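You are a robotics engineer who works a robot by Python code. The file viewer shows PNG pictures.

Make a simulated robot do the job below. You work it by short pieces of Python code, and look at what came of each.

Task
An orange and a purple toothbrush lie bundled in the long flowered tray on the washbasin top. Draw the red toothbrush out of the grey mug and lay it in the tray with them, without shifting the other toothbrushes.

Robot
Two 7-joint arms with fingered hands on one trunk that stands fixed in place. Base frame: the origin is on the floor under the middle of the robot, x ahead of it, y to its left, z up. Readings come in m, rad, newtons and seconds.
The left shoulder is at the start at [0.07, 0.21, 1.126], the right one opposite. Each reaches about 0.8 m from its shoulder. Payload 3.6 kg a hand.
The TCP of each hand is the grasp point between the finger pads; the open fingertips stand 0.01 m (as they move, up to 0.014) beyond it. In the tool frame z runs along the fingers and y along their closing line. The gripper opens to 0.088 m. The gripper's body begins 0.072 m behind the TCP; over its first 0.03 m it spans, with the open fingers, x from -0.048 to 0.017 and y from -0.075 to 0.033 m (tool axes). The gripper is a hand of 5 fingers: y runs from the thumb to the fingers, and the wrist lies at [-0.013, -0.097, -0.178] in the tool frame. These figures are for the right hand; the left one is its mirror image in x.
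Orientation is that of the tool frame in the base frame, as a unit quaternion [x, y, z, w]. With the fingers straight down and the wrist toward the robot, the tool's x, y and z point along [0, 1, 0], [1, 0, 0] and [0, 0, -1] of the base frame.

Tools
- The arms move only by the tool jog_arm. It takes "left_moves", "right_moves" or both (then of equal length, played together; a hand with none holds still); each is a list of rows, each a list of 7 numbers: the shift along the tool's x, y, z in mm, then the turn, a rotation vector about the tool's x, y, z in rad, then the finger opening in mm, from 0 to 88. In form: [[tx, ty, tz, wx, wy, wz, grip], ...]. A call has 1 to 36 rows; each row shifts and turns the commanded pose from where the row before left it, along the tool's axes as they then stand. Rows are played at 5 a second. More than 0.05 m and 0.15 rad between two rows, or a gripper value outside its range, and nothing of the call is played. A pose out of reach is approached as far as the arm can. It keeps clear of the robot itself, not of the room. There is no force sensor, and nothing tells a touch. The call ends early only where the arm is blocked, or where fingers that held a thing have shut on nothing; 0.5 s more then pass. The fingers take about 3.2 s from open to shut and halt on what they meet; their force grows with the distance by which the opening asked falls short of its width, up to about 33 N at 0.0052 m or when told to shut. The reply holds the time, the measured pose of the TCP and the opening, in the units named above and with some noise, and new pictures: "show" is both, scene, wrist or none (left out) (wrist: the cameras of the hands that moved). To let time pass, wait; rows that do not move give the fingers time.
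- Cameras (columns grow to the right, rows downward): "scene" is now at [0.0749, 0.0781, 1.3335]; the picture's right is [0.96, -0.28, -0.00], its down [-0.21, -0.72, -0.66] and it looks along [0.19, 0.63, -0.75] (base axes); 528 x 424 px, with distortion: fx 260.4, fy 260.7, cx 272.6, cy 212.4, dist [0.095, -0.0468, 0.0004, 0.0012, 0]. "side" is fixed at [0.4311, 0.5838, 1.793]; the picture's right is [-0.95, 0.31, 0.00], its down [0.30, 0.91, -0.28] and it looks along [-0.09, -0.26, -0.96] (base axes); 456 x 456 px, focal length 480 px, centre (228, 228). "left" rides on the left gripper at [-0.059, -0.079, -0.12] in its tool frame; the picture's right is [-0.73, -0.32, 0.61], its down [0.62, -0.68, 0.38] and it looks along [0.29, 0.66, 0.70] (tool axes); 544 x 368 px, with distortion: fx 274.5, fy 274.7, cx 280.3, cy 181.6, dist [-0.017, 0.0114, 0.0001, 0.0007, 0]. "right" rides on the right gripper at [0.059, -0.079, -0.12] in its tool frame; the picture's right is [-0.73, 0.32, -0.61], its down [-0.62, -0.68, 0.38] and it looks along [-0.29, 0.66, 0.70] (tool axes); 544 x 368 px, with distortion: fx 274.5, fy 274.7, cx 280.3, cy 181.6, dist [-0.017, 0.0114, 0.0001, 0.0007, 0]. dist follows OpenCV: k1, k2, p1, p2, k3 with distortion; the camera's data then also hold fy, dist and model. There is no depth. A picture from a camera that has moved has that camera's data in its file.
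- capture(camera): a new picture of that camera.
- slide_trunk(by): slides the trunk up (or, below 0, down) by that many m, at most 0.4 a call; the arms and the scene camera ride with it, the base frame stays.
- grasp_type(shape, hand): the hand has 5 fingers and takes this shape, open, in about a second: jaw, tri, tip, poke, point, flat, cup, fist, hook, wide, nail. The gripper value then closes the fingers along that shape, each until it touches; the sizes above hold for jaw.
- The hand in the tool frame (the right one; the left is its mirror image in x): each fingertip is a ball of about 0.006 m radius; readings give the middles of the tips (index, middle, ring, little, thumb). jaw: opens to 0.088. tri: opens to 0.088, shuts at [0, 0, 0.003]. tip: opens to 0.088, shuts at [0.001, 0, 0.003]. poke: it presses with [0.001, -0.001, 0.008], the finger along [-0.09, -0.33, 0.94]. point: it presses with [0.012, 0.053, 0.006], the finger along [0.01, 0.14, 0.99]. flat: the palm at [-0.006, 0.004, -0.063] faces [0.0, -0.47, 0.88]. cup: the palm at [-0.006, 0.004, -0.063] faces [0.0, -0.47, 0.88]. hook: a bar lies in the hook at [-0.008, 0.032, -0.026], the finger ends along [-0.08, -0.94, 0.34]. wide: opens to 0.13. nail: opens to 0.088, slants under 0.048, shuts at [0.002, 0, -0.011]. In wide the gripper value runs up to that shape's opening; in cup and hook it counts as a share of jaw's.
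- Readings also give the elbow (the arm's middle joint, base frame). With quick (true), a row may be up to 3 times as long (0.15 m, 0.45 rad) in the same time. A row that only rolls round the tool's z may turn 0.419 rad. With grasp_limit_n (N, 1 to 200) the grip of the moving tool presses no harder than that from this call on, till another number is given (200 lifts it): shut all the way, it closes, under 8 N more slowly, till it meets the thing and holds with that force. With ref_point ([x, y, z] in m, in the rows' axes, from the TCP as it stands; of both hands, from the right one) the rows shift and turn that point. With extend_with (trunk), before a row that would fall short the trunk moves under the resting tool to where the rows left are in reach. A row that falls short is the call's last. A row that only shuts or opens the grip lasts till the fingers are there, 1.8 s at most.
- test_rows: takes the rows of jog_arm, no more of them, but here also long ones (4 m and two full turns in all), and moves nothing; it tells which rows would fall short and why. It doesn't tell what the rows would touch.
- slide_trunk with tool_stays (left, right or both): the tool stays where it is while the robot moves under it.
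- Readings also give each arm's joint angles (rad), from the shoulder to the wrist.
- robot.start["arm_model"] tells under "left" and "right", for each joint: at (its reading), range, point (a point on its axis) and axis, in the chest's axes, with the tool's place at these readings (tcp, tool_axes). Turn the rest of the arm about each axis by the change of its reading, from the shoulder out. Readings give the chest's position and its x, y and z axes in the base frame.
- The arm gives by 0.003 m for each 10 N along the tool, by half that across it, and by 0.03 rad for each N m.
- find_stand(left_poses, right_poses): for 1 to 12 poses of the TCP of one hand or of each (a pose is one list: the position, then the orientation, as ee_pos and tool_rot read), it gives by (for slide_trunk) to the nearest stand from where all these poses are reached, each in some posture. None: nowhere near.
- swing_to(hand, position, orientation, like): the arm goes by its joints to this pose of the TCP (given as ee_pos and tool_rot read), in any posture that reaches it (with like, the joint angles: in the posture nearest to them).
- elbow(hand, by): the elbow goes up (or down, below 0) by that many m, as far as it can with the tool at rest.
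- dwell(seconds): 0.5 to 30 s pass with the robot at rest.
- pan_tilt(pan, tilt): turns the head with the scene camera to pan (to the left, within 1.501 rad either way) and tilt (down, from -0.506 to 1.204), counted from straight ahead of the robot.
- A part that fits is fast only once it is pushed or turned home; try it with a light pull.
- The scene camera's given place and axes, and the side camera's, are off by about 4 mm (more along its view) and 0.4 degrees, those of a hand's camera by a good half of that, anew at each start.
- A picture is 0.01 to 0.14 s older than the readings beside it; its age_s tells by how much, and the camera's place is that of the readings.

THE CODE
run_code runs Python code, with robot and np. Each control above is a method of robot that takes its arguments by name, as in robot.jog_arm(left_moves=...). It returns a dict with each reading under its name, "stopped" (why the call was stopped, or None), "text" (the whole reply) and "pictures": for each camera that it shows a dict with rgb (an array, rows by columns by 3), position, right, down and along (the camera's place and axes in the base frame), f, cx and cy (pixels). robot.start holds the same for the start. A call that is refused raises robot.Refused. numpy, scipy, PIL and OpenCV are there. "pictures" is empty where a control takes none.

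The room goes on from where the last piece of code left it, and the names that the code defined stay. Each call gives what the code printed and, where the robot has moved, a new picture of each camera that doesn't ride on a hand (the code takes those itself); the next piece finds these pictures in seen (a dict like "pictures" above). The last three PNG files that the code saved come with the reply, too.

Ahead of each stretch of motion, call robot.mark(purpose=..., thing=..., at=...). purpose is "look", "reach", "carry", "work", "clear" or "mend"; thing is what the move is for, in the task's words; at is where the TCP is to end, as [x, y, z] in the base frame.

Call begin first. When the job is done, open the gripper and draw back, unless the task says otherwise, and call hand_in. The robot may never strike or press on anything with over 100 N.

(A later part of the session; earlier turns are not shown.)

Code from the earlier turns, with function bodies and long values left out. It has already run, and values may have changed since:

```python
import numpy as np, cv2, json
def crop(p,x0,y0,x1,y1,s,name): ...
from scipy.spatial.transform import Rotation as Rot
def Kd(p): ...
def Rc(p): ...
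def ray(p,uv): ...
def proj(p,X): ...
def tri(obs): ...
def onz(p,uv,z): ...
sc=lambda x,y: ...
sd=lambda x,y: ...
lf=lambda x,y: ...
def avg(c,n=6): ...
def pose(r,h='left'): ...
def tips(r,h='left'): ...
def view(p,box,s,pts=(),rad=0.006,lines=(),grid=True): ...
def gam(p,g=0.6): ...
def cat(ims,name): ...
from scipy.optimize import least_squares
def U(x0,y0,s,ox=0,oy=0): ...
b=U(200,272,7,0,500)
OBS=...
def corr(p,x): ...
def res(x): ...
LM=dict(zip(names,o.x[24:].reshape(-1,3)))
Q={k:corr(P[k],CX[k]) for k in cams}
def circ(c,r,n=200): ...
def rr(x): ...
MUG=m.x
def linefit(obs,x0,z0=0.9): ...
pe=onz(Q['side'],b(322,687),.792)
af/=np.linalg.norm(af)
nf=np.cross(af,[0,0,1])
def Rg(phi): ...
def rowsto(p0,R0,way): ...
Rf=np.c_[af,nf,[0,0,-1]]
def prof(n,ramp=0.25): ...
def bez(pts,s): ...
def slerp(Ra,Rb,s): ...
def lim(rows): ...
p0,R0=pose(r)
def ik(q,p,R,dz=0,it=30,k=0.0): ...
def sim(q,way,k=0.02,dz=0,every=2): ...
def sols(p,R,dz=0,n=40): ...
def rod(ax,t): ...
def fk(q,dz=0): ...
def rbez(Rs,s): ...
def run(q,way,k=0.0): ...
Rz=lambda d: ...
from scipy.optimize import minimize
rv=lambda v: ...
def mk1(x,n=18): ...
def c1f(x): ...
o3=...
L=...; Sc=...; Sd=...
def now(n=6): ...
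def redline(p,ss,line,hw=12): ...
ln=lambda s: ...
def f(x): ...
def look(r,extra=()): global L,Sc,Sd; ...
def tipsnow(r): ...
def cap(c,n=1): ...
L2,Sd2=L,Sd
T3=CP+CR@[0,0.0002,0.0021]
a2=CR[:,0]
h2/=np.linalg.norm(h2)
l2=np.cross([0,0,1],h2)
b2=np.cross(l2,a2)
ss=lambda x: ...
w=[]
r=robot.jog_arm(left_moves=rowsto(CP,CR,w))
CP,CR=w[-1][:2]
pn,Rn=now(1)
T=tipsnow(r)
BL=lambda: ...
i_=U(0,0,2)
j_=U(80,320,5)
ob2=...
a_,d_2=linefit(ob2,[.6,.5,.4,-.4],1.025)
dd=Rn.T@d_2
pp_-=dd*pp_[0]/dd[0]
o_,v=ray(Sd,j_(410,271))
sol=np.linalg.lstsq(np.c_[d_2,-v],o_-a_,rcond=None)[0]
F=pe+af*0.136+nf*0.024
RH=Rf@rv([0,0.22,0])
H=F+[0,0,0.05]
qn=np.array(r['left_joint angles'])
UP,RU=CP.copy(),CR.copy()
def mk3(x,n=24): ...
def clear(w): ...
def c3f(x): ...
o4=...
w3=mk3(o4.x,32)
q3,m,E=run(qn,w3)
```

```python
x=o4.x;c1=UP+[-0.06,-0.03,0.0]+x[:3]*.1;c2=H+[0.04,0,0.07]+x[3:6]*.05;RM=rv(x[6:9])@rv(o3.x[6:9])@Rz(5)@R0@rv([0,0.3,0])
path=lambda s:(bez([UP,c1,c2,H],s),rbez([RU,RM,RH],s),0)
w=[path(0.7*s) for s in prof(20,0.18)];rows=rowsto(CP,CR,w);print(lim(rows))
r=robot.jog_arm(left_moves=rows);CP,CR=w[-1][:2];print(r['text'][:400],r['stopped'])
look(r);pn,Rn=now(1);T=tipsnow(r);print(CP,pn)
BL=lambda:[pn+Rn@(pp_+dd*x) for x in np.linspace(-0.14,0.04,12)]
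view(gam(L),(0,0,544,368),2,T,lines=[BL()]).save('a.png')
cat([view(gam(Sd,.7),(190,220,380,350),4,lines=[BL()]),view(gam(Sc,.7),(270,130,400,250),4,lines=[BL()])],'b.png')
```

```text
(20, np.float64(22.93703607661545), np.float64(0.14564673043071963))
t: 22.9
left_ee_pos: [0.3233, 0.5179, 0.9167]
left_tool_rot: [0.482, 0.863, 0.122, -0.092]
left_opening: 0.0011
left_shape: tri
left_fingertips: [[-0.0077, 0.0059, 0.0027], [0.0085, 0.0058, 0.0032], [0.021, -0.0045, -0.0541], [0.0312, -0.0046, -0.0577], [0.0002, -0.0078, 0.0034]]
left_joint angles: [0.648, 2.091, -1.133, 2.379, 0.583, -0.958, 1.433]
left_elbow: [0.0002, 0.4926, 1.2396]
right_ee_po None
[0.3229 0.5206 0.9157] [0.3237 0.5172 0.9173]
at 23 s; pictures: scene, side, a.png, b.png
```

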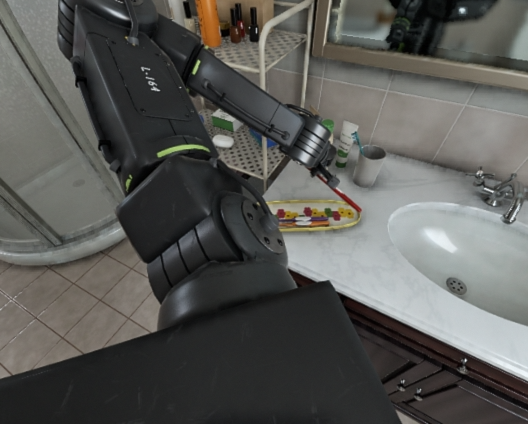

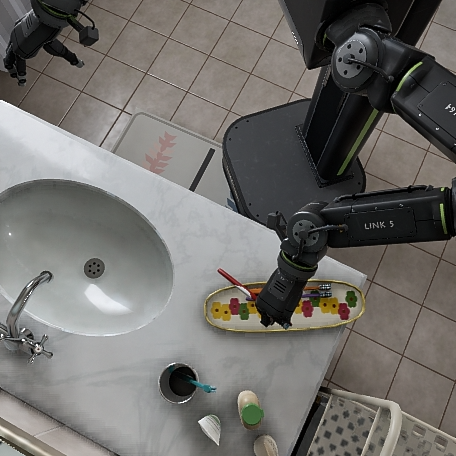

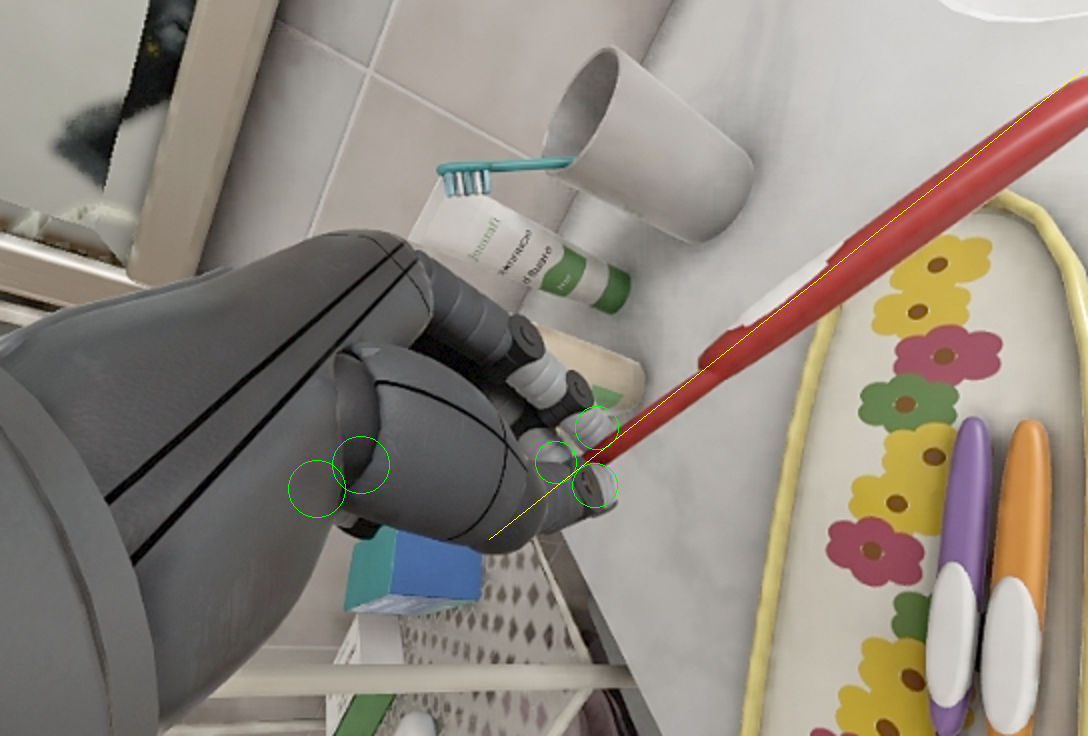

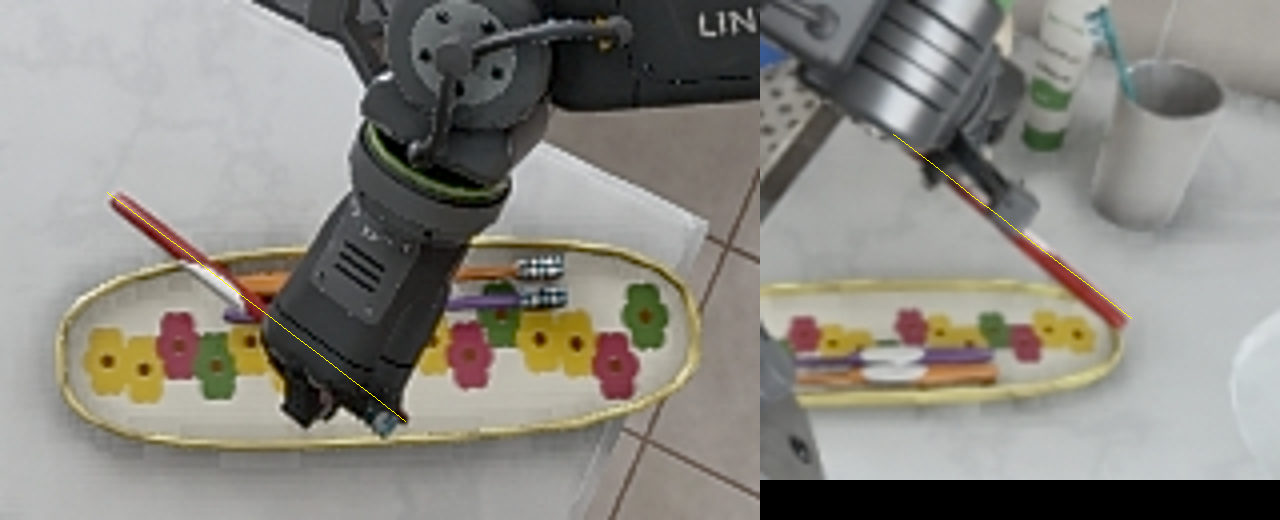

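```python
L3,Sd3=L,Sd
FL3=dict(f1=(937,264),f2=(917,311),f3=(944,356),f4=(904,404),f5=(933,456),f6=(896,503),f7=(872,551),f9=(913,679))
for n,uv in FL3.items():print(n,tri([(L,i_(*uv)),(Q['side'],OBS[n]['side'])]),LM[n])
w=[path(0.7+0.3*s) for s in prof(11,0.25)];rows=rowsto(CP,CR,w);print(lim(rows))
r=robot.jog_arm(left_moves=rows);CP,CR=w[-1][:2];print(r['text'][:400],r['stopped'])
look(r);pn,Rn=now(1);T=tipsnow(r);print(CP,pn)
view(gam(L,.8),(180,0,544,368),3,list(T),lines=[BL()]).save('a.png')
cat([view(gam(Sd,.7),(200,250,380,350),5,lines=[BL()]),view(gam(Sc,.7),(260,160,370,250),4,lines=[BL()])],'b.png')
```

```text
f1 (array([0.4184, 0.4685, 0.7873]), [np.float64(0.0003), np.float64(0.0003)]) [0.4182 0.4684 0.7863]
f2 (array([0.4018, 0.4784, 0.7871]), [np.float64(0.0001), np.float64(0.0001)]) [0.4017 0.4783 0.7861]
f3 (array([0.3809, 0.4725, 0.7867]), [np.float64(0.0001), np.float64(0.0001)]) [0.3808 0.4725 0.7858]
f4 (array([0.3656, 0.4887, 0.7873]), [np.float64(0.0003), np.float64(0.0003)]) [0.3654 0.4886 0.7865]
f5 (array([0.3446, 0.482 , 0.7871]), [np.float64(0.0001), np.float64(0.0001)]) [0.3443 0.482  0.7862]
f6 (array([0.3292, 0.497 , 0.787 ]), [np.float64(0.0002), np.float64(0.0002)]) [0.329  0.4971 0.7864]
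f7 (array([0.3126, 0.508 , 0.7869]), [np.float64(0.0001), np.float64(0.0001)]) [0.3126 0.5083 0.7866]
f9 (array([0.2717, 0.5003, 0.7862]), [np.float64(0.0002), np.float64(0.0002)]) [0.2716 0.5004 0.7863]
(11, np.float64(16.4594881793473), np.float64(0.09826848752346973))
t: 25.4
left_ee_pos: [0.2287, 0.5222, 0.8506]
left_tool_rot: [0.131, 0.985, 0.015, -0.109]
left_opening: 0.0018
left_shape: tri
left_fingertips: [[-0.0077, 0.0059, 0.0027], [0.0075, 0.0069, 0.003], [0.021, -0.0045, -0.0541], [0.0312, -0.0046, -0.0577], [-0.0007, -0.0076, 0.0025]]
left_joint angles: [0.578, 2.012, -1.258, 2.368, 0.771, -1.304, 2.023]
left_elbow: [0.0203, 0.4996, 1.2196]
right_ee_po None
[0.229  0.5246 0.848 ] [0.2292 0.5213 0.8494]
at 25 s; pictures: scene, side, a.png, b.png
```

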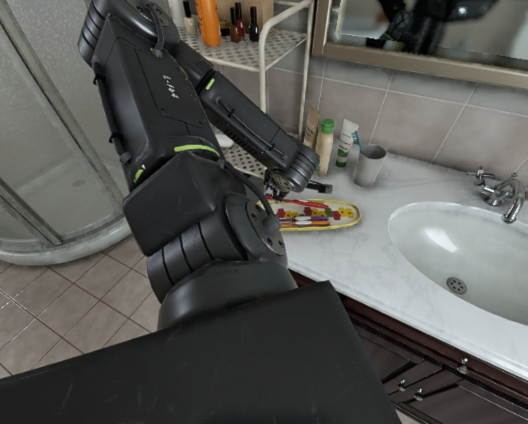

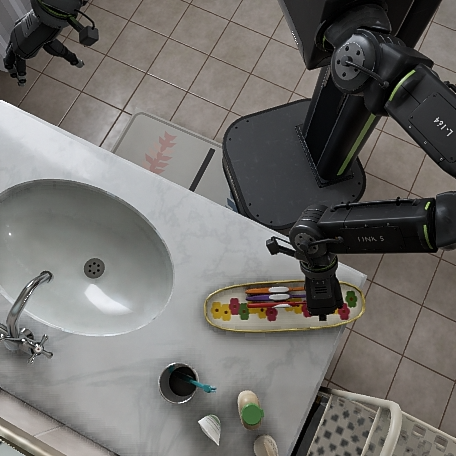

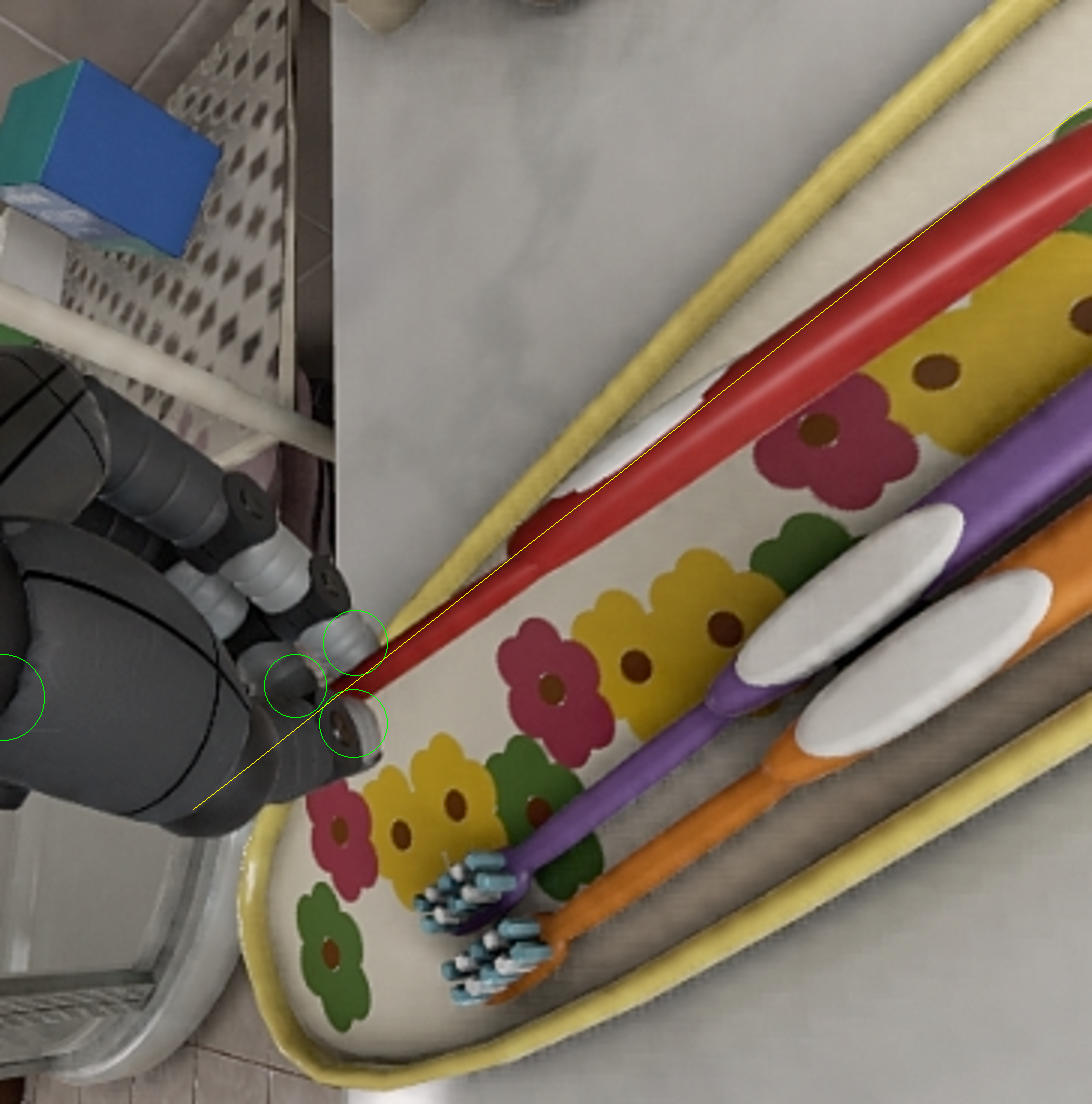

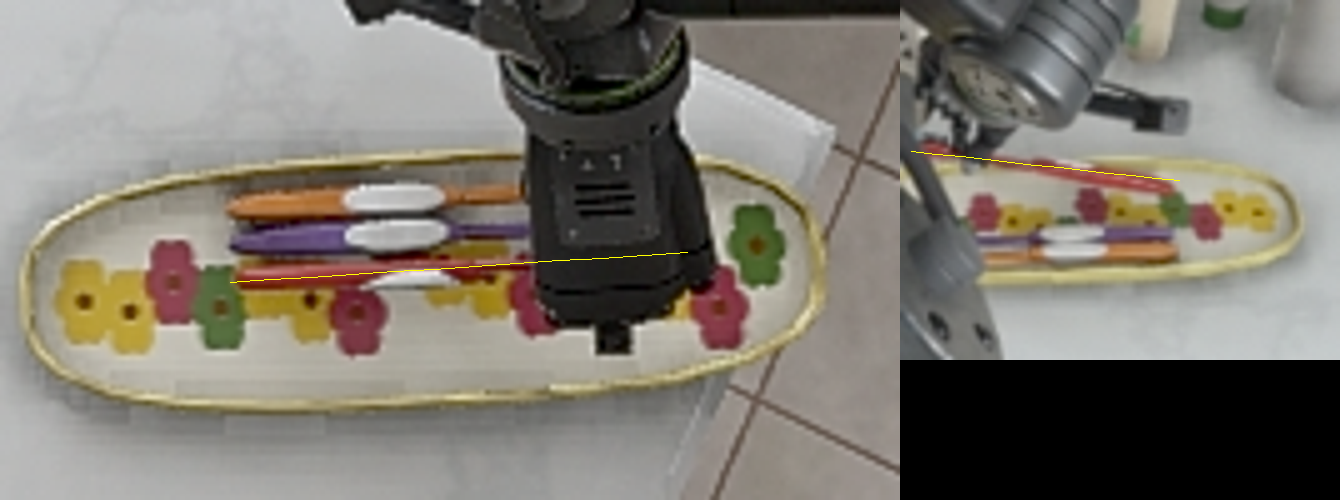

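```python
m_=U(180,0,3);n_=U(200,250,5);o__=U(260,160,4,900)
ZF=0.7865
FW={k:onz(Q['side'],uv,ZF) for k,uv in dict(f6=b(435,765),f7=b(500,783),f9=b(621,715),f10=b(685,732),f11=b(751,757),f13=b(874,729),f14=b(939,736),f15=b(1007,776),f16=b(1060,689)).items()}
FI=dict(f6=(936,372),f7=(818,429),f9=(725,629),f10=(636,666),f11=(551,690),f13=(455,805),f14=(401,834),f15=(339,831),f16=(331,954))
def pnp(L,FI,u):
    def f(x):
        q=corr(L,x);return np.r_[np.concatenate([(proj(q,FW[k])[0]-u(*FI[k]))/0.7 for k in FI]),x[:3]/0.003,x[3:]/0.004]
    m=least_squares(f,np.zeros(6),x_scale=1e-3);q=corr(L,m.x);print('pnp',m.x,m.cost)
    D=Rc(q)@Rc(L).T;return q,q['position']+D@(pn-L['position']),D@Rn
Lq,pv,Rv=pnp(L,FI,m_);print('visual TCP',pv,pv-CP,Rot.from_matrix(Rv@CR.T).as_rotvec())
tc=lambda X:np.array([(X-pe)@af,(X-pe)@nf,X[2]-ZF])
def linefit2(obs):
    def mk(x): return pe*[1,1,0]+nf*x[0]+[0,0,ZF+x[1]],af+nf*x[2]+[0,0,x[3]]
    def f(x):
        p,d=mk(x);r=[]
        for cam,uv in obs:
            o_,v=ray(cam,uv);n=np.cross(d,v);r.append(np.dot(p-o_,n)/np.linalg.norm(n))
        return r
    m=least_squares(f,[0.02,.02,0,0.1]);print(m.x,np.round(m.fun,4));p,d=mk(m.x);return p,d/np.linalg.norm(d)
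bp,bd=linefit2([(Lq,m_(390,664)),(Lq,m_(500,585)),(Lq,m_(650,468)),(Lq,m_(850,322)),(Lq,m_(1050,187)),(Sd,n_(250,277)),(Sd,n_(330,275)),(Sd,n_(410,272)),(Sd,n_(510,264)),(Sc,o__(1160,187)),(Sc,o__(1110,178))])
print('red dir in tool',Rv.T@bd)
print('red end',tc(tri([(Sd,n_(235,277)),(Sc,o__(1174,190))])[0]))
print('purple');linefit2([(Lq,m_(540,850)),(Lq,m_(690,730)),(Lq,m_(1050,445)),(Q['side'],b(680,668)),(Q['side'],b(800,661)),(Q['side'],b(400,682))])
print('purple neck');print(tc(onz(Lq,m_(540,850),ZF+.003)),tc(onz(Lq,m_(700,722),ZF+.003)),tc(onz(Q['side'],b(680,668),ZF+.003)),tc(onz(Q['side'],b(800,661),ZF+.003)))
print('TCP',tc(pv),'thumb',tc(pv+Rv@[0,-.0077,.0025]))
```

```text
pnp [-0.001  -0.0011  0.0011  0.0009 -0.0003  0.0012] 1.79774293770652
visual TCP [0.2294 0.5232 0.8498] [ 0.0004 -0.0014  0.0018] [ 0.0049 -0.0019  0.0041]
[0.0177 0.0289 0.0253 0.2364] [-0.0004 -0.0004  0.0008  0.001  -0.     -0.0006  0.0002  0.0006 -0.0005 -0.0007 -0.0001]
red dir in tool [ 0.9995  0.0298 -0.0126]
red end [0.0007 0.0168 0.0282]
purple
[ 0.0001  0.0081 -0.0085 -0.0388] [-0.0001  0.0001 -0.      0.0001 -0.0001 -0.    ]
purple neck
[ 0.147  -0.0014  0.003 ] [ 0.1027 -0.0003  0.003 ] [ 0.1069 -0.0008  0.003 ] [ 0.1428 -0.0011  0.003 ]
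TCP [0.1352 0.0228 0.0633] thumb [0.1358 0.0151 0.0608]
at 25 s; pictures: none, as the robot has not moved
```

```python
off=pv-CP
RF=Rz(0.5)@Rf@rv([0,0.02,0])@rv([-0.2,0,0])
d=RF@(CR.T@bd);print('dir',d@af,d@nf,d[2],'y up',RF[2,1])
F=pe+af*0.136+nf*0.025;F[2]=ZF+0.0165
FC=F-off
w=[(bez([CP,FC+[0,0,0.02],FC],s),slerp(CR,RF,min(1,s*1.1)),0) for s in prof(9,0.4)]
qs,m,E=run(np.array(r['left_joint angles']),w);print(m,E)
for p,R,g in w:print(tc(p+off),tc(p+off+R@[0,-.001,.003]-0.138*R@(CR.T@bd)))
rows=rowsto(CP,CR,w);t=robot.test_rows(left_moves=rows);print(t['text'])
if t['text'].startswith('every') and abs(d@nf)<0.04:
    robot.mark(purpose='carry',thing='red toothbrush',at=[float(v) for v in F])
    r=robot.jog_arm(left_moves=rows);CP,CR=w[-1][:2];print(r['text'][:400],r['stopped'])
    look(r);pn,Rn=now(1);T=tipsnow(r);print(CP,pn)
    view(gam(L,.8),(230,0,544,330),3,list(T)).save('a.png')
    cat([view(gam(Sd,.7),(200,250,380,350),5),view(gam(Sc,.7),(260,160,370,250),4)],'b.png')
```

```text
dir 0.9992392928633429 0.012942862407577072 0.03678746947894084 y up 0.19862959825334678
[1.6778 0.5695 1.0578 0.1464 2.1061 0.0984 0.5298] 7.578785189983467e-10
[0.1353 0.0229 0.0619] [0.0015 0.0186 0.028 ]
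[0.1354 0.0232 0.0579] [0.0011 0.0193 0.0261]
[0.1356 0.0237 0.0513] [0.0004 0.0204 0.0232]
[0.1357 0.0242 0.0426] [-0.0004  0.0215  0.0196]
[0.1359 0.0246 0.034 ] [-0.0011  0.0223  0.0164]
[0.136  0.0249 0.026 ] [-0.0016  0.0227  0.0137]
[0.136  0.025  0.0207] [-0.0018  0.0228  0.0121]
[0.136  0.025  0.0175] [-0.0018  0.0228  0.0093]
[0.136  0.025  0.0165] [-0.0018  0.0228  0.0083]
every row is in reach
left fingertips at the last pose, as now bent (base frame): [[0.237, 0.53, 0.801], [0.223, 0.535, 0.801], [0.206, 0.517, 0.855], [0.196, 0.518, 0.859], [0.227, 0.519, 0.799]]
t: 27.4
left_ee_pos: [0.2289, 0.5271, 0.8035]
left_tool_rot: [0.129, 0.986, 0.102, 0.002]
left_opening: 0.0011
left_shape: tri
left_fingertips: [[-0.0077, 0.0059, 0.0027], [0.0075, 0.0069, 0.003], [0.021, -0.0045, -0.0541], [0.0312, -0.0046, -0.0577], [-0.0006, -0.0077, 0.0024]]
left_joint angles: [0.45, 1.892, -1.449, 2.374, 0.239, -1.328, 2.503]
left_elbow: [0.041, 0.5096, 1.1897]
right_ee_pos:  None
[0.2289 0.527  0.8012] [0.2286 0.5241 0.8037]
at 27 s; pictures: scene, side, a.png, b.png
```

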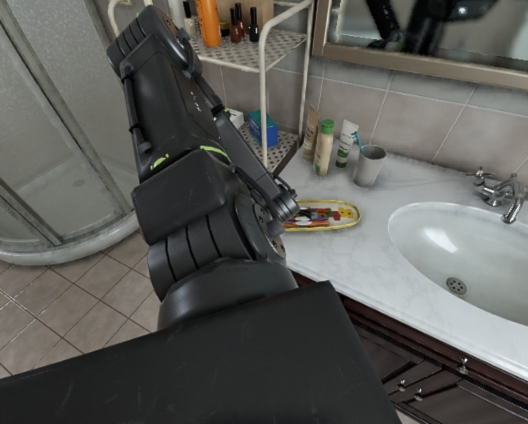

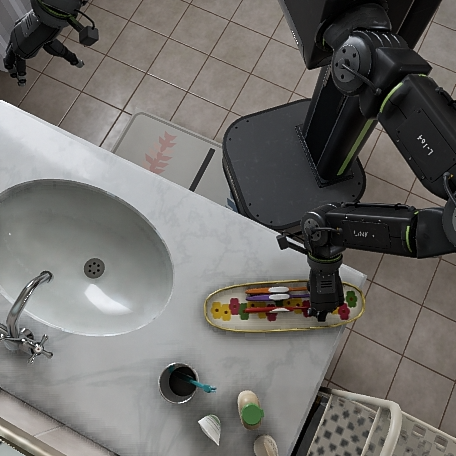

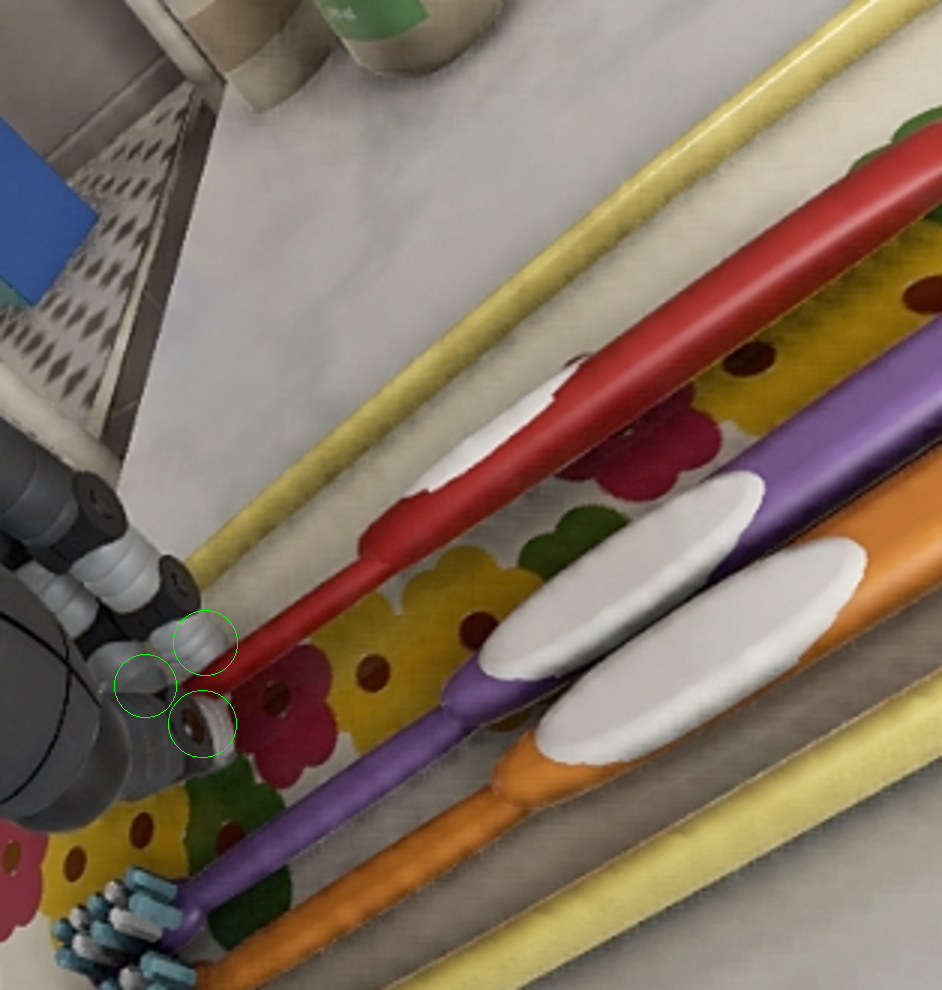

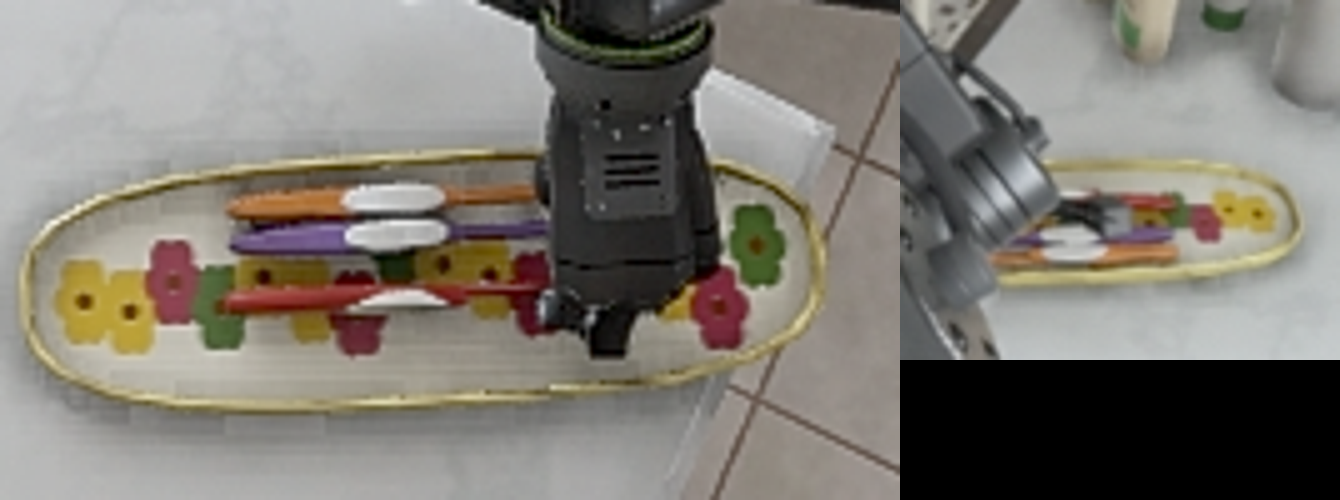

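```python
m_=U(230,0,3)
FI=dict(f6=(748,357),f10=(372,674),f11=(277,698),f13=(141,830),f14=(74,864),f15=(10,858))
Lq,pv,Rv=pnp(L,FI,m_);print('visual TCP',tc(pv),pv-CP,Rot.from_matrix(Rv@CR.T).as_rotvec())
bp,bd=linefit2([(Lq,m_(245,663)),(Lq,m_(350,588)),(Lq,m_(500,472)),(Lq,m_(700,327)),(Lq,m_(900,190)),(Sd,n_(245,300)),(Sd,n_(320,298)),(Sd,n_(400,296)),(Sd,n_(500,290)),(Sc,o__(1160,201))])
print('red dir in tool',Rv.T@bd)
for t in r['left_fingertips']:print(tc(pv+Rv@t))
```

```text
pnp [-0.0003 -0.0023  0.0023  0.0008 -0.     -0.0001] 1.906363913937695
visual TCP [0.1357 0.0267 0.0174] [0.0012 0.0001 0.0027] [ 0.0059 -0.0019  0.0029]
[0.0242 0.0096 0.0131 0.0258] [-0.     -0.0003  0.0005  0.0002 -0.0008 -0.0003  0.0001  0.0005 -0.0003  0.0005]
red dir in tool [ 0.9997  0.0256 -0.0009]
[0.1281 0.0331 0.0158]
[0.1433 0.0339 0.016 ]
[0.1554 0.0109 0.0699]
[0.1656 0.01   0.0736]
[0.135  0.0196 0.0135]
at 27 s; pictures: none, as the robot has not moved
```

```python
FD=CP+[0,0,-0.0048]-nf*0.0022
w=[(CP+(FD-CP)*0.6,CR,0),(FD,CR,0)]
r=robot.jog_arm(left_moves=rowsto(CP,CR,w));CP,CR=w[-1][:2];print(r['text'][:130],r['stopped'])
END=np.array([0.30,0.515,0.93]);REND=Rz(-35)@Rf@rv([0,0.15,0])
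robot.mark(purpose='clear',thing='red toothbrush',at=[float(v) for v in END])
w=[(CP,CR,14)]
r=robot.jog_arm(left_moves=rowsto(CP,CR,w));print(r['text'][:400],r['stopped'])
look(r)
view(gam(L,.8),(230,0,544,330),3).save('a.png')
cat([view(gam(Sd,.7),(200,250,380,350),5),view(gam(Sc,.7),(260,160,370,250),4)],'b.png')
```

```text
t: 28.2
left_ee_pos: [0.2285, 0.5237, 0.7991]
left_tool_rot: [0.129, 0.986, 0.102, 0.002]
left_opening: 0.001
left_shape: tri
left None
t: 29.8
left_ee_pos: [0.2283, 0.5235, 0.7993]
left_tool_rot: [0.129, 0.986, 0.102, 0.002]
left_opening: 0.012
left_shape: tri
left_fingertips: [[-0.0071, 0.0131, 0.0033], [0.0082, 0.0132, 0.0029], [0.0207, -0.0035, -0.0477], [0.0314, -0.0064, -0.0533], [-0.0007, -0.0144, 0.0025]]
left_joint angles: [0.447, 1.876, -1.456, 2.37, 0.229, -1.339, 2.513]
left_elbow: [0.0442, 0.5109, 1.188]
right_ee_pos: None
at 30 s; pictures: scene, side, a.png, b.png
```

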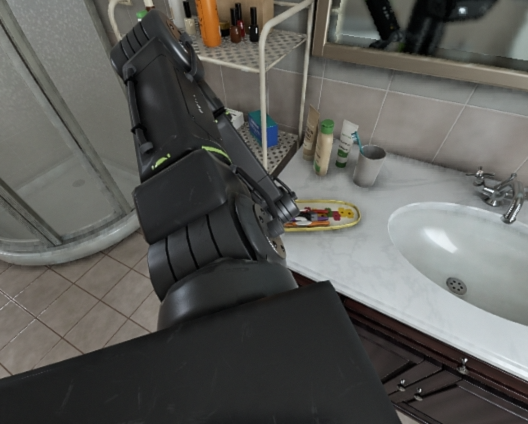

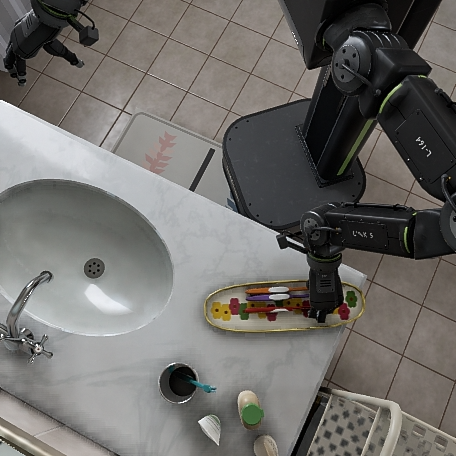

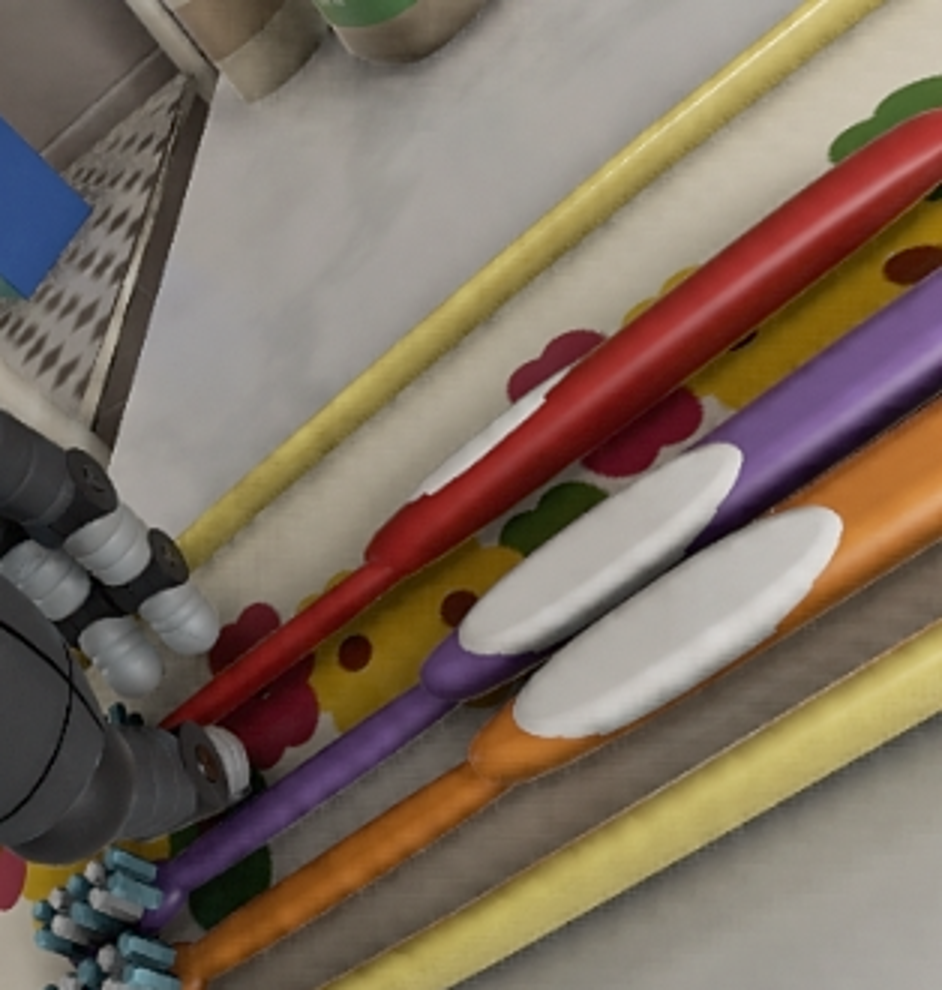

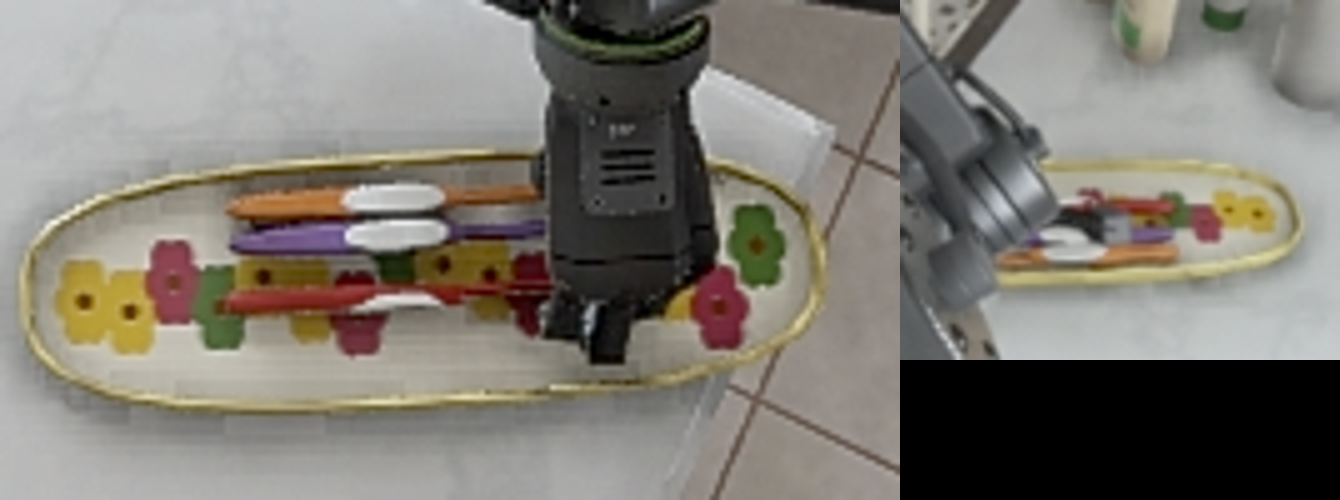

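```python
END=np.array([0.34,0.47,0.96]);REND=Rz(-50)@Rf@rv([0,0.15,0])
w=[];g=14
for s in prof(16,0.3):
    p=bez([CP,CP+[0,0,0.07],CP+[0.03,0,0.12],END],s)
    if p[2]>CP[2]+0.03:g=min(88,g+7)
    w.append((p,rbez([CR,CR,REND,REND],s),g))
qs,m,E=run(np.array(r['left_joint angles']),w);print(m,E)
rows=rowsto(CP,CR,w);print(lim(rows));t=robot.test_rows(left_moves=rows);print(t['text'])
for p,R,g in w[:7]:print(tc(p+off),g)
if t['text'].startswith('every') and E<0.002:
    robot.mark(purpose='clear',thing='red toothbrush',at=[float(v) for v in END])
    r=robot.jog_arm(left_moves=rows);CP,CR=w[-1][:2];print(r['text'][:400],r['stopped'])
    look(r)
    A_=view(gam(Q['side'],.8),(130,265,380,456),3);B_=view(gam(Sd,.8),(130,265,380,456),3);cat([A_,B_],'a.png')
    view(gam(L,.8),(0,0,544,368),2).save('b.png')
```

```text
[1.2215 0.0444 1.113  0.0484 2.0789 0.0952 0.4981] 7.895461397578186e-09
(16, np.float64(21.58862029398488), np.float64(0.11843228972466995))
every row is in reach
left fingertips at the last pose, as now bent (base frame): [[0.354, 0.468, 0.956], [0.348, 0.482, 0.96], [0.33, 0.479, 1.012], [0.324, 0.486, 1.017], [0.327, 0.463, 0.958]]
[0.136  0.0228 0.0136] 14
[0.1359 0.0228 0.0194] 14
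[0.1354 0.0229 0.0289] 14
[0.134  0.0232 0.0416] 14
[0.1309 0.0235 0.0574] 21
[0.1258 0.0237 0.0735] 28
[0.1189 0.0236 0.0888] 35
t: 33.6
left_ee_pos: [0.3402, 0.4678, 0.9632]
left_tool_rot: [0.54, 0.838, 0.04, -0.062]
left_opening: 0.0876
left_shape: tri
left_fingertips: [[-0.007, 0.0495, 0.0027], [0.0071, 0.0489, 0.0038], [0.021, -0.006, -0.0456], [0.0309, -0.0077, -0.0522], [-0.0008, -0.0517, 0.0011]]
left_joint angles: [0.216, 2.421, -0.744, 2.384, 0.942, -0.529, 1.47]
left_elbow: [0.0422, 0.4245, 1.3403]
right_ee_pos: [ None
at 34 s; pictures: scene, side, a.png, b.png
```

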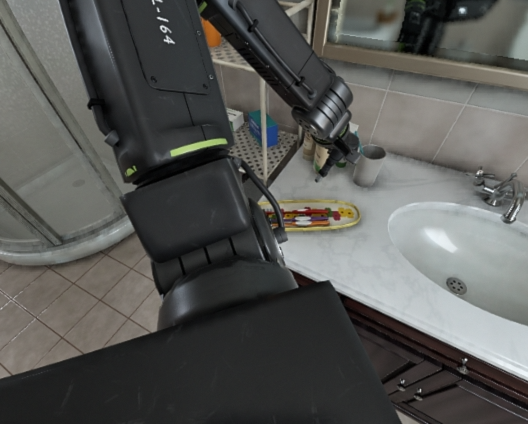

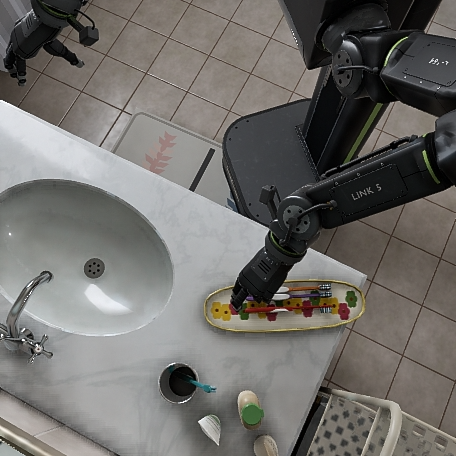

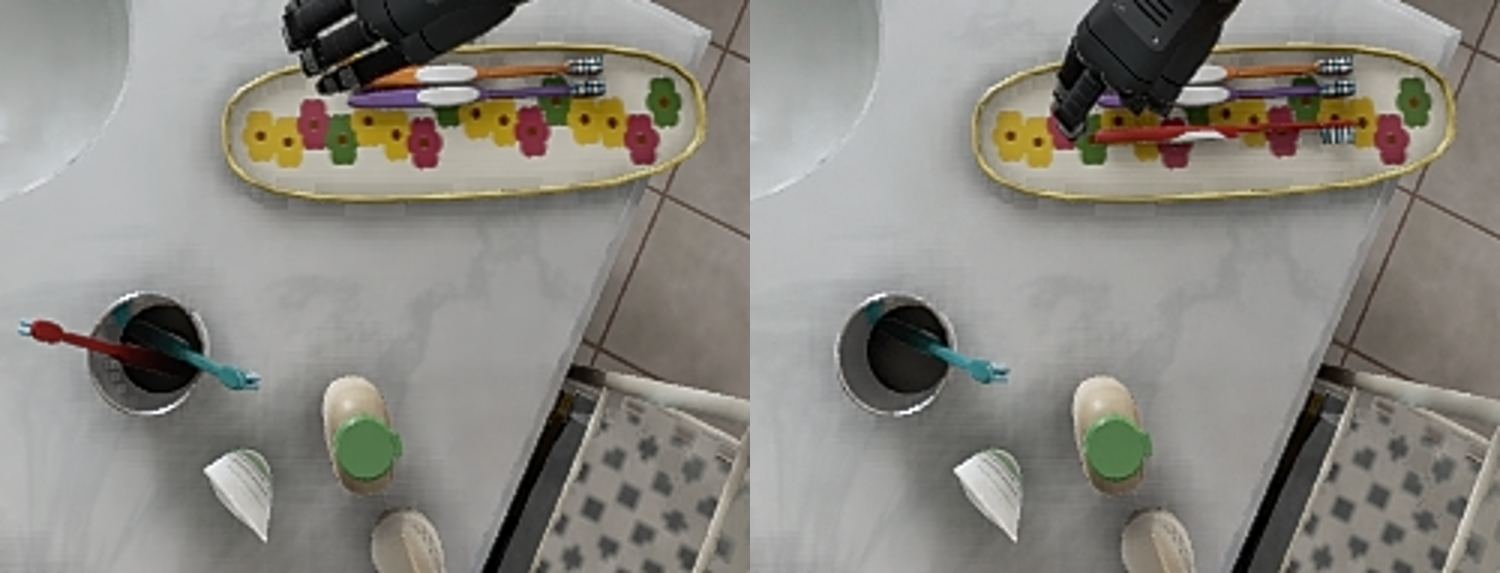

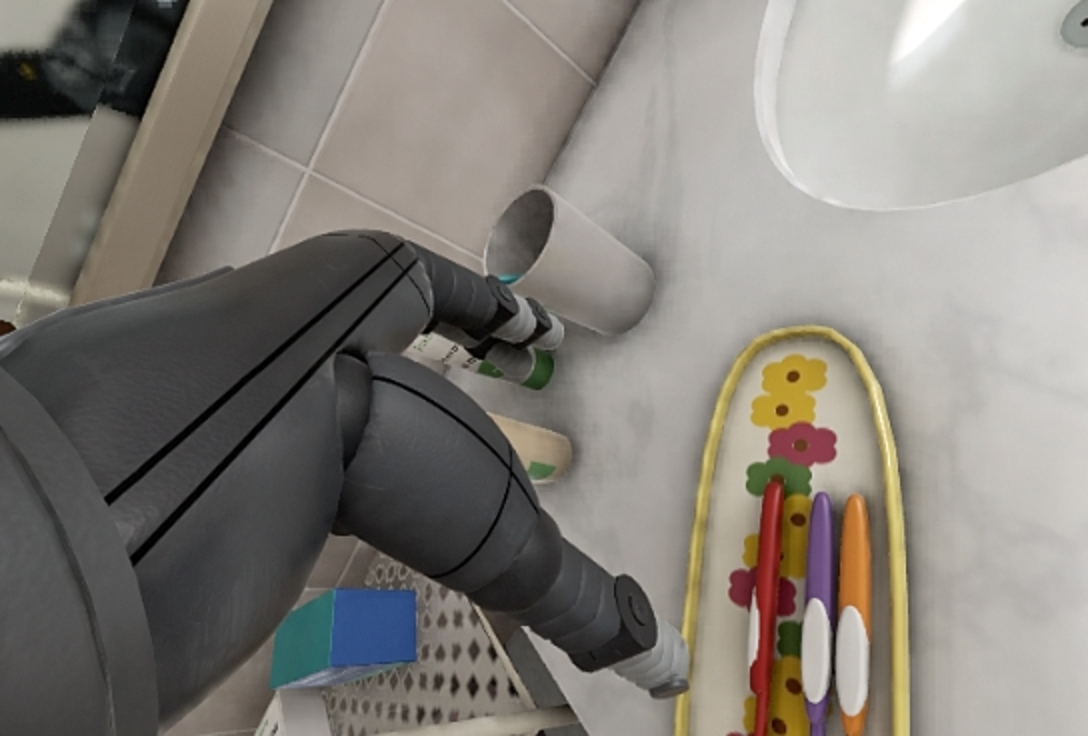

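Request:
hand_in()

```text
Handed in.
```

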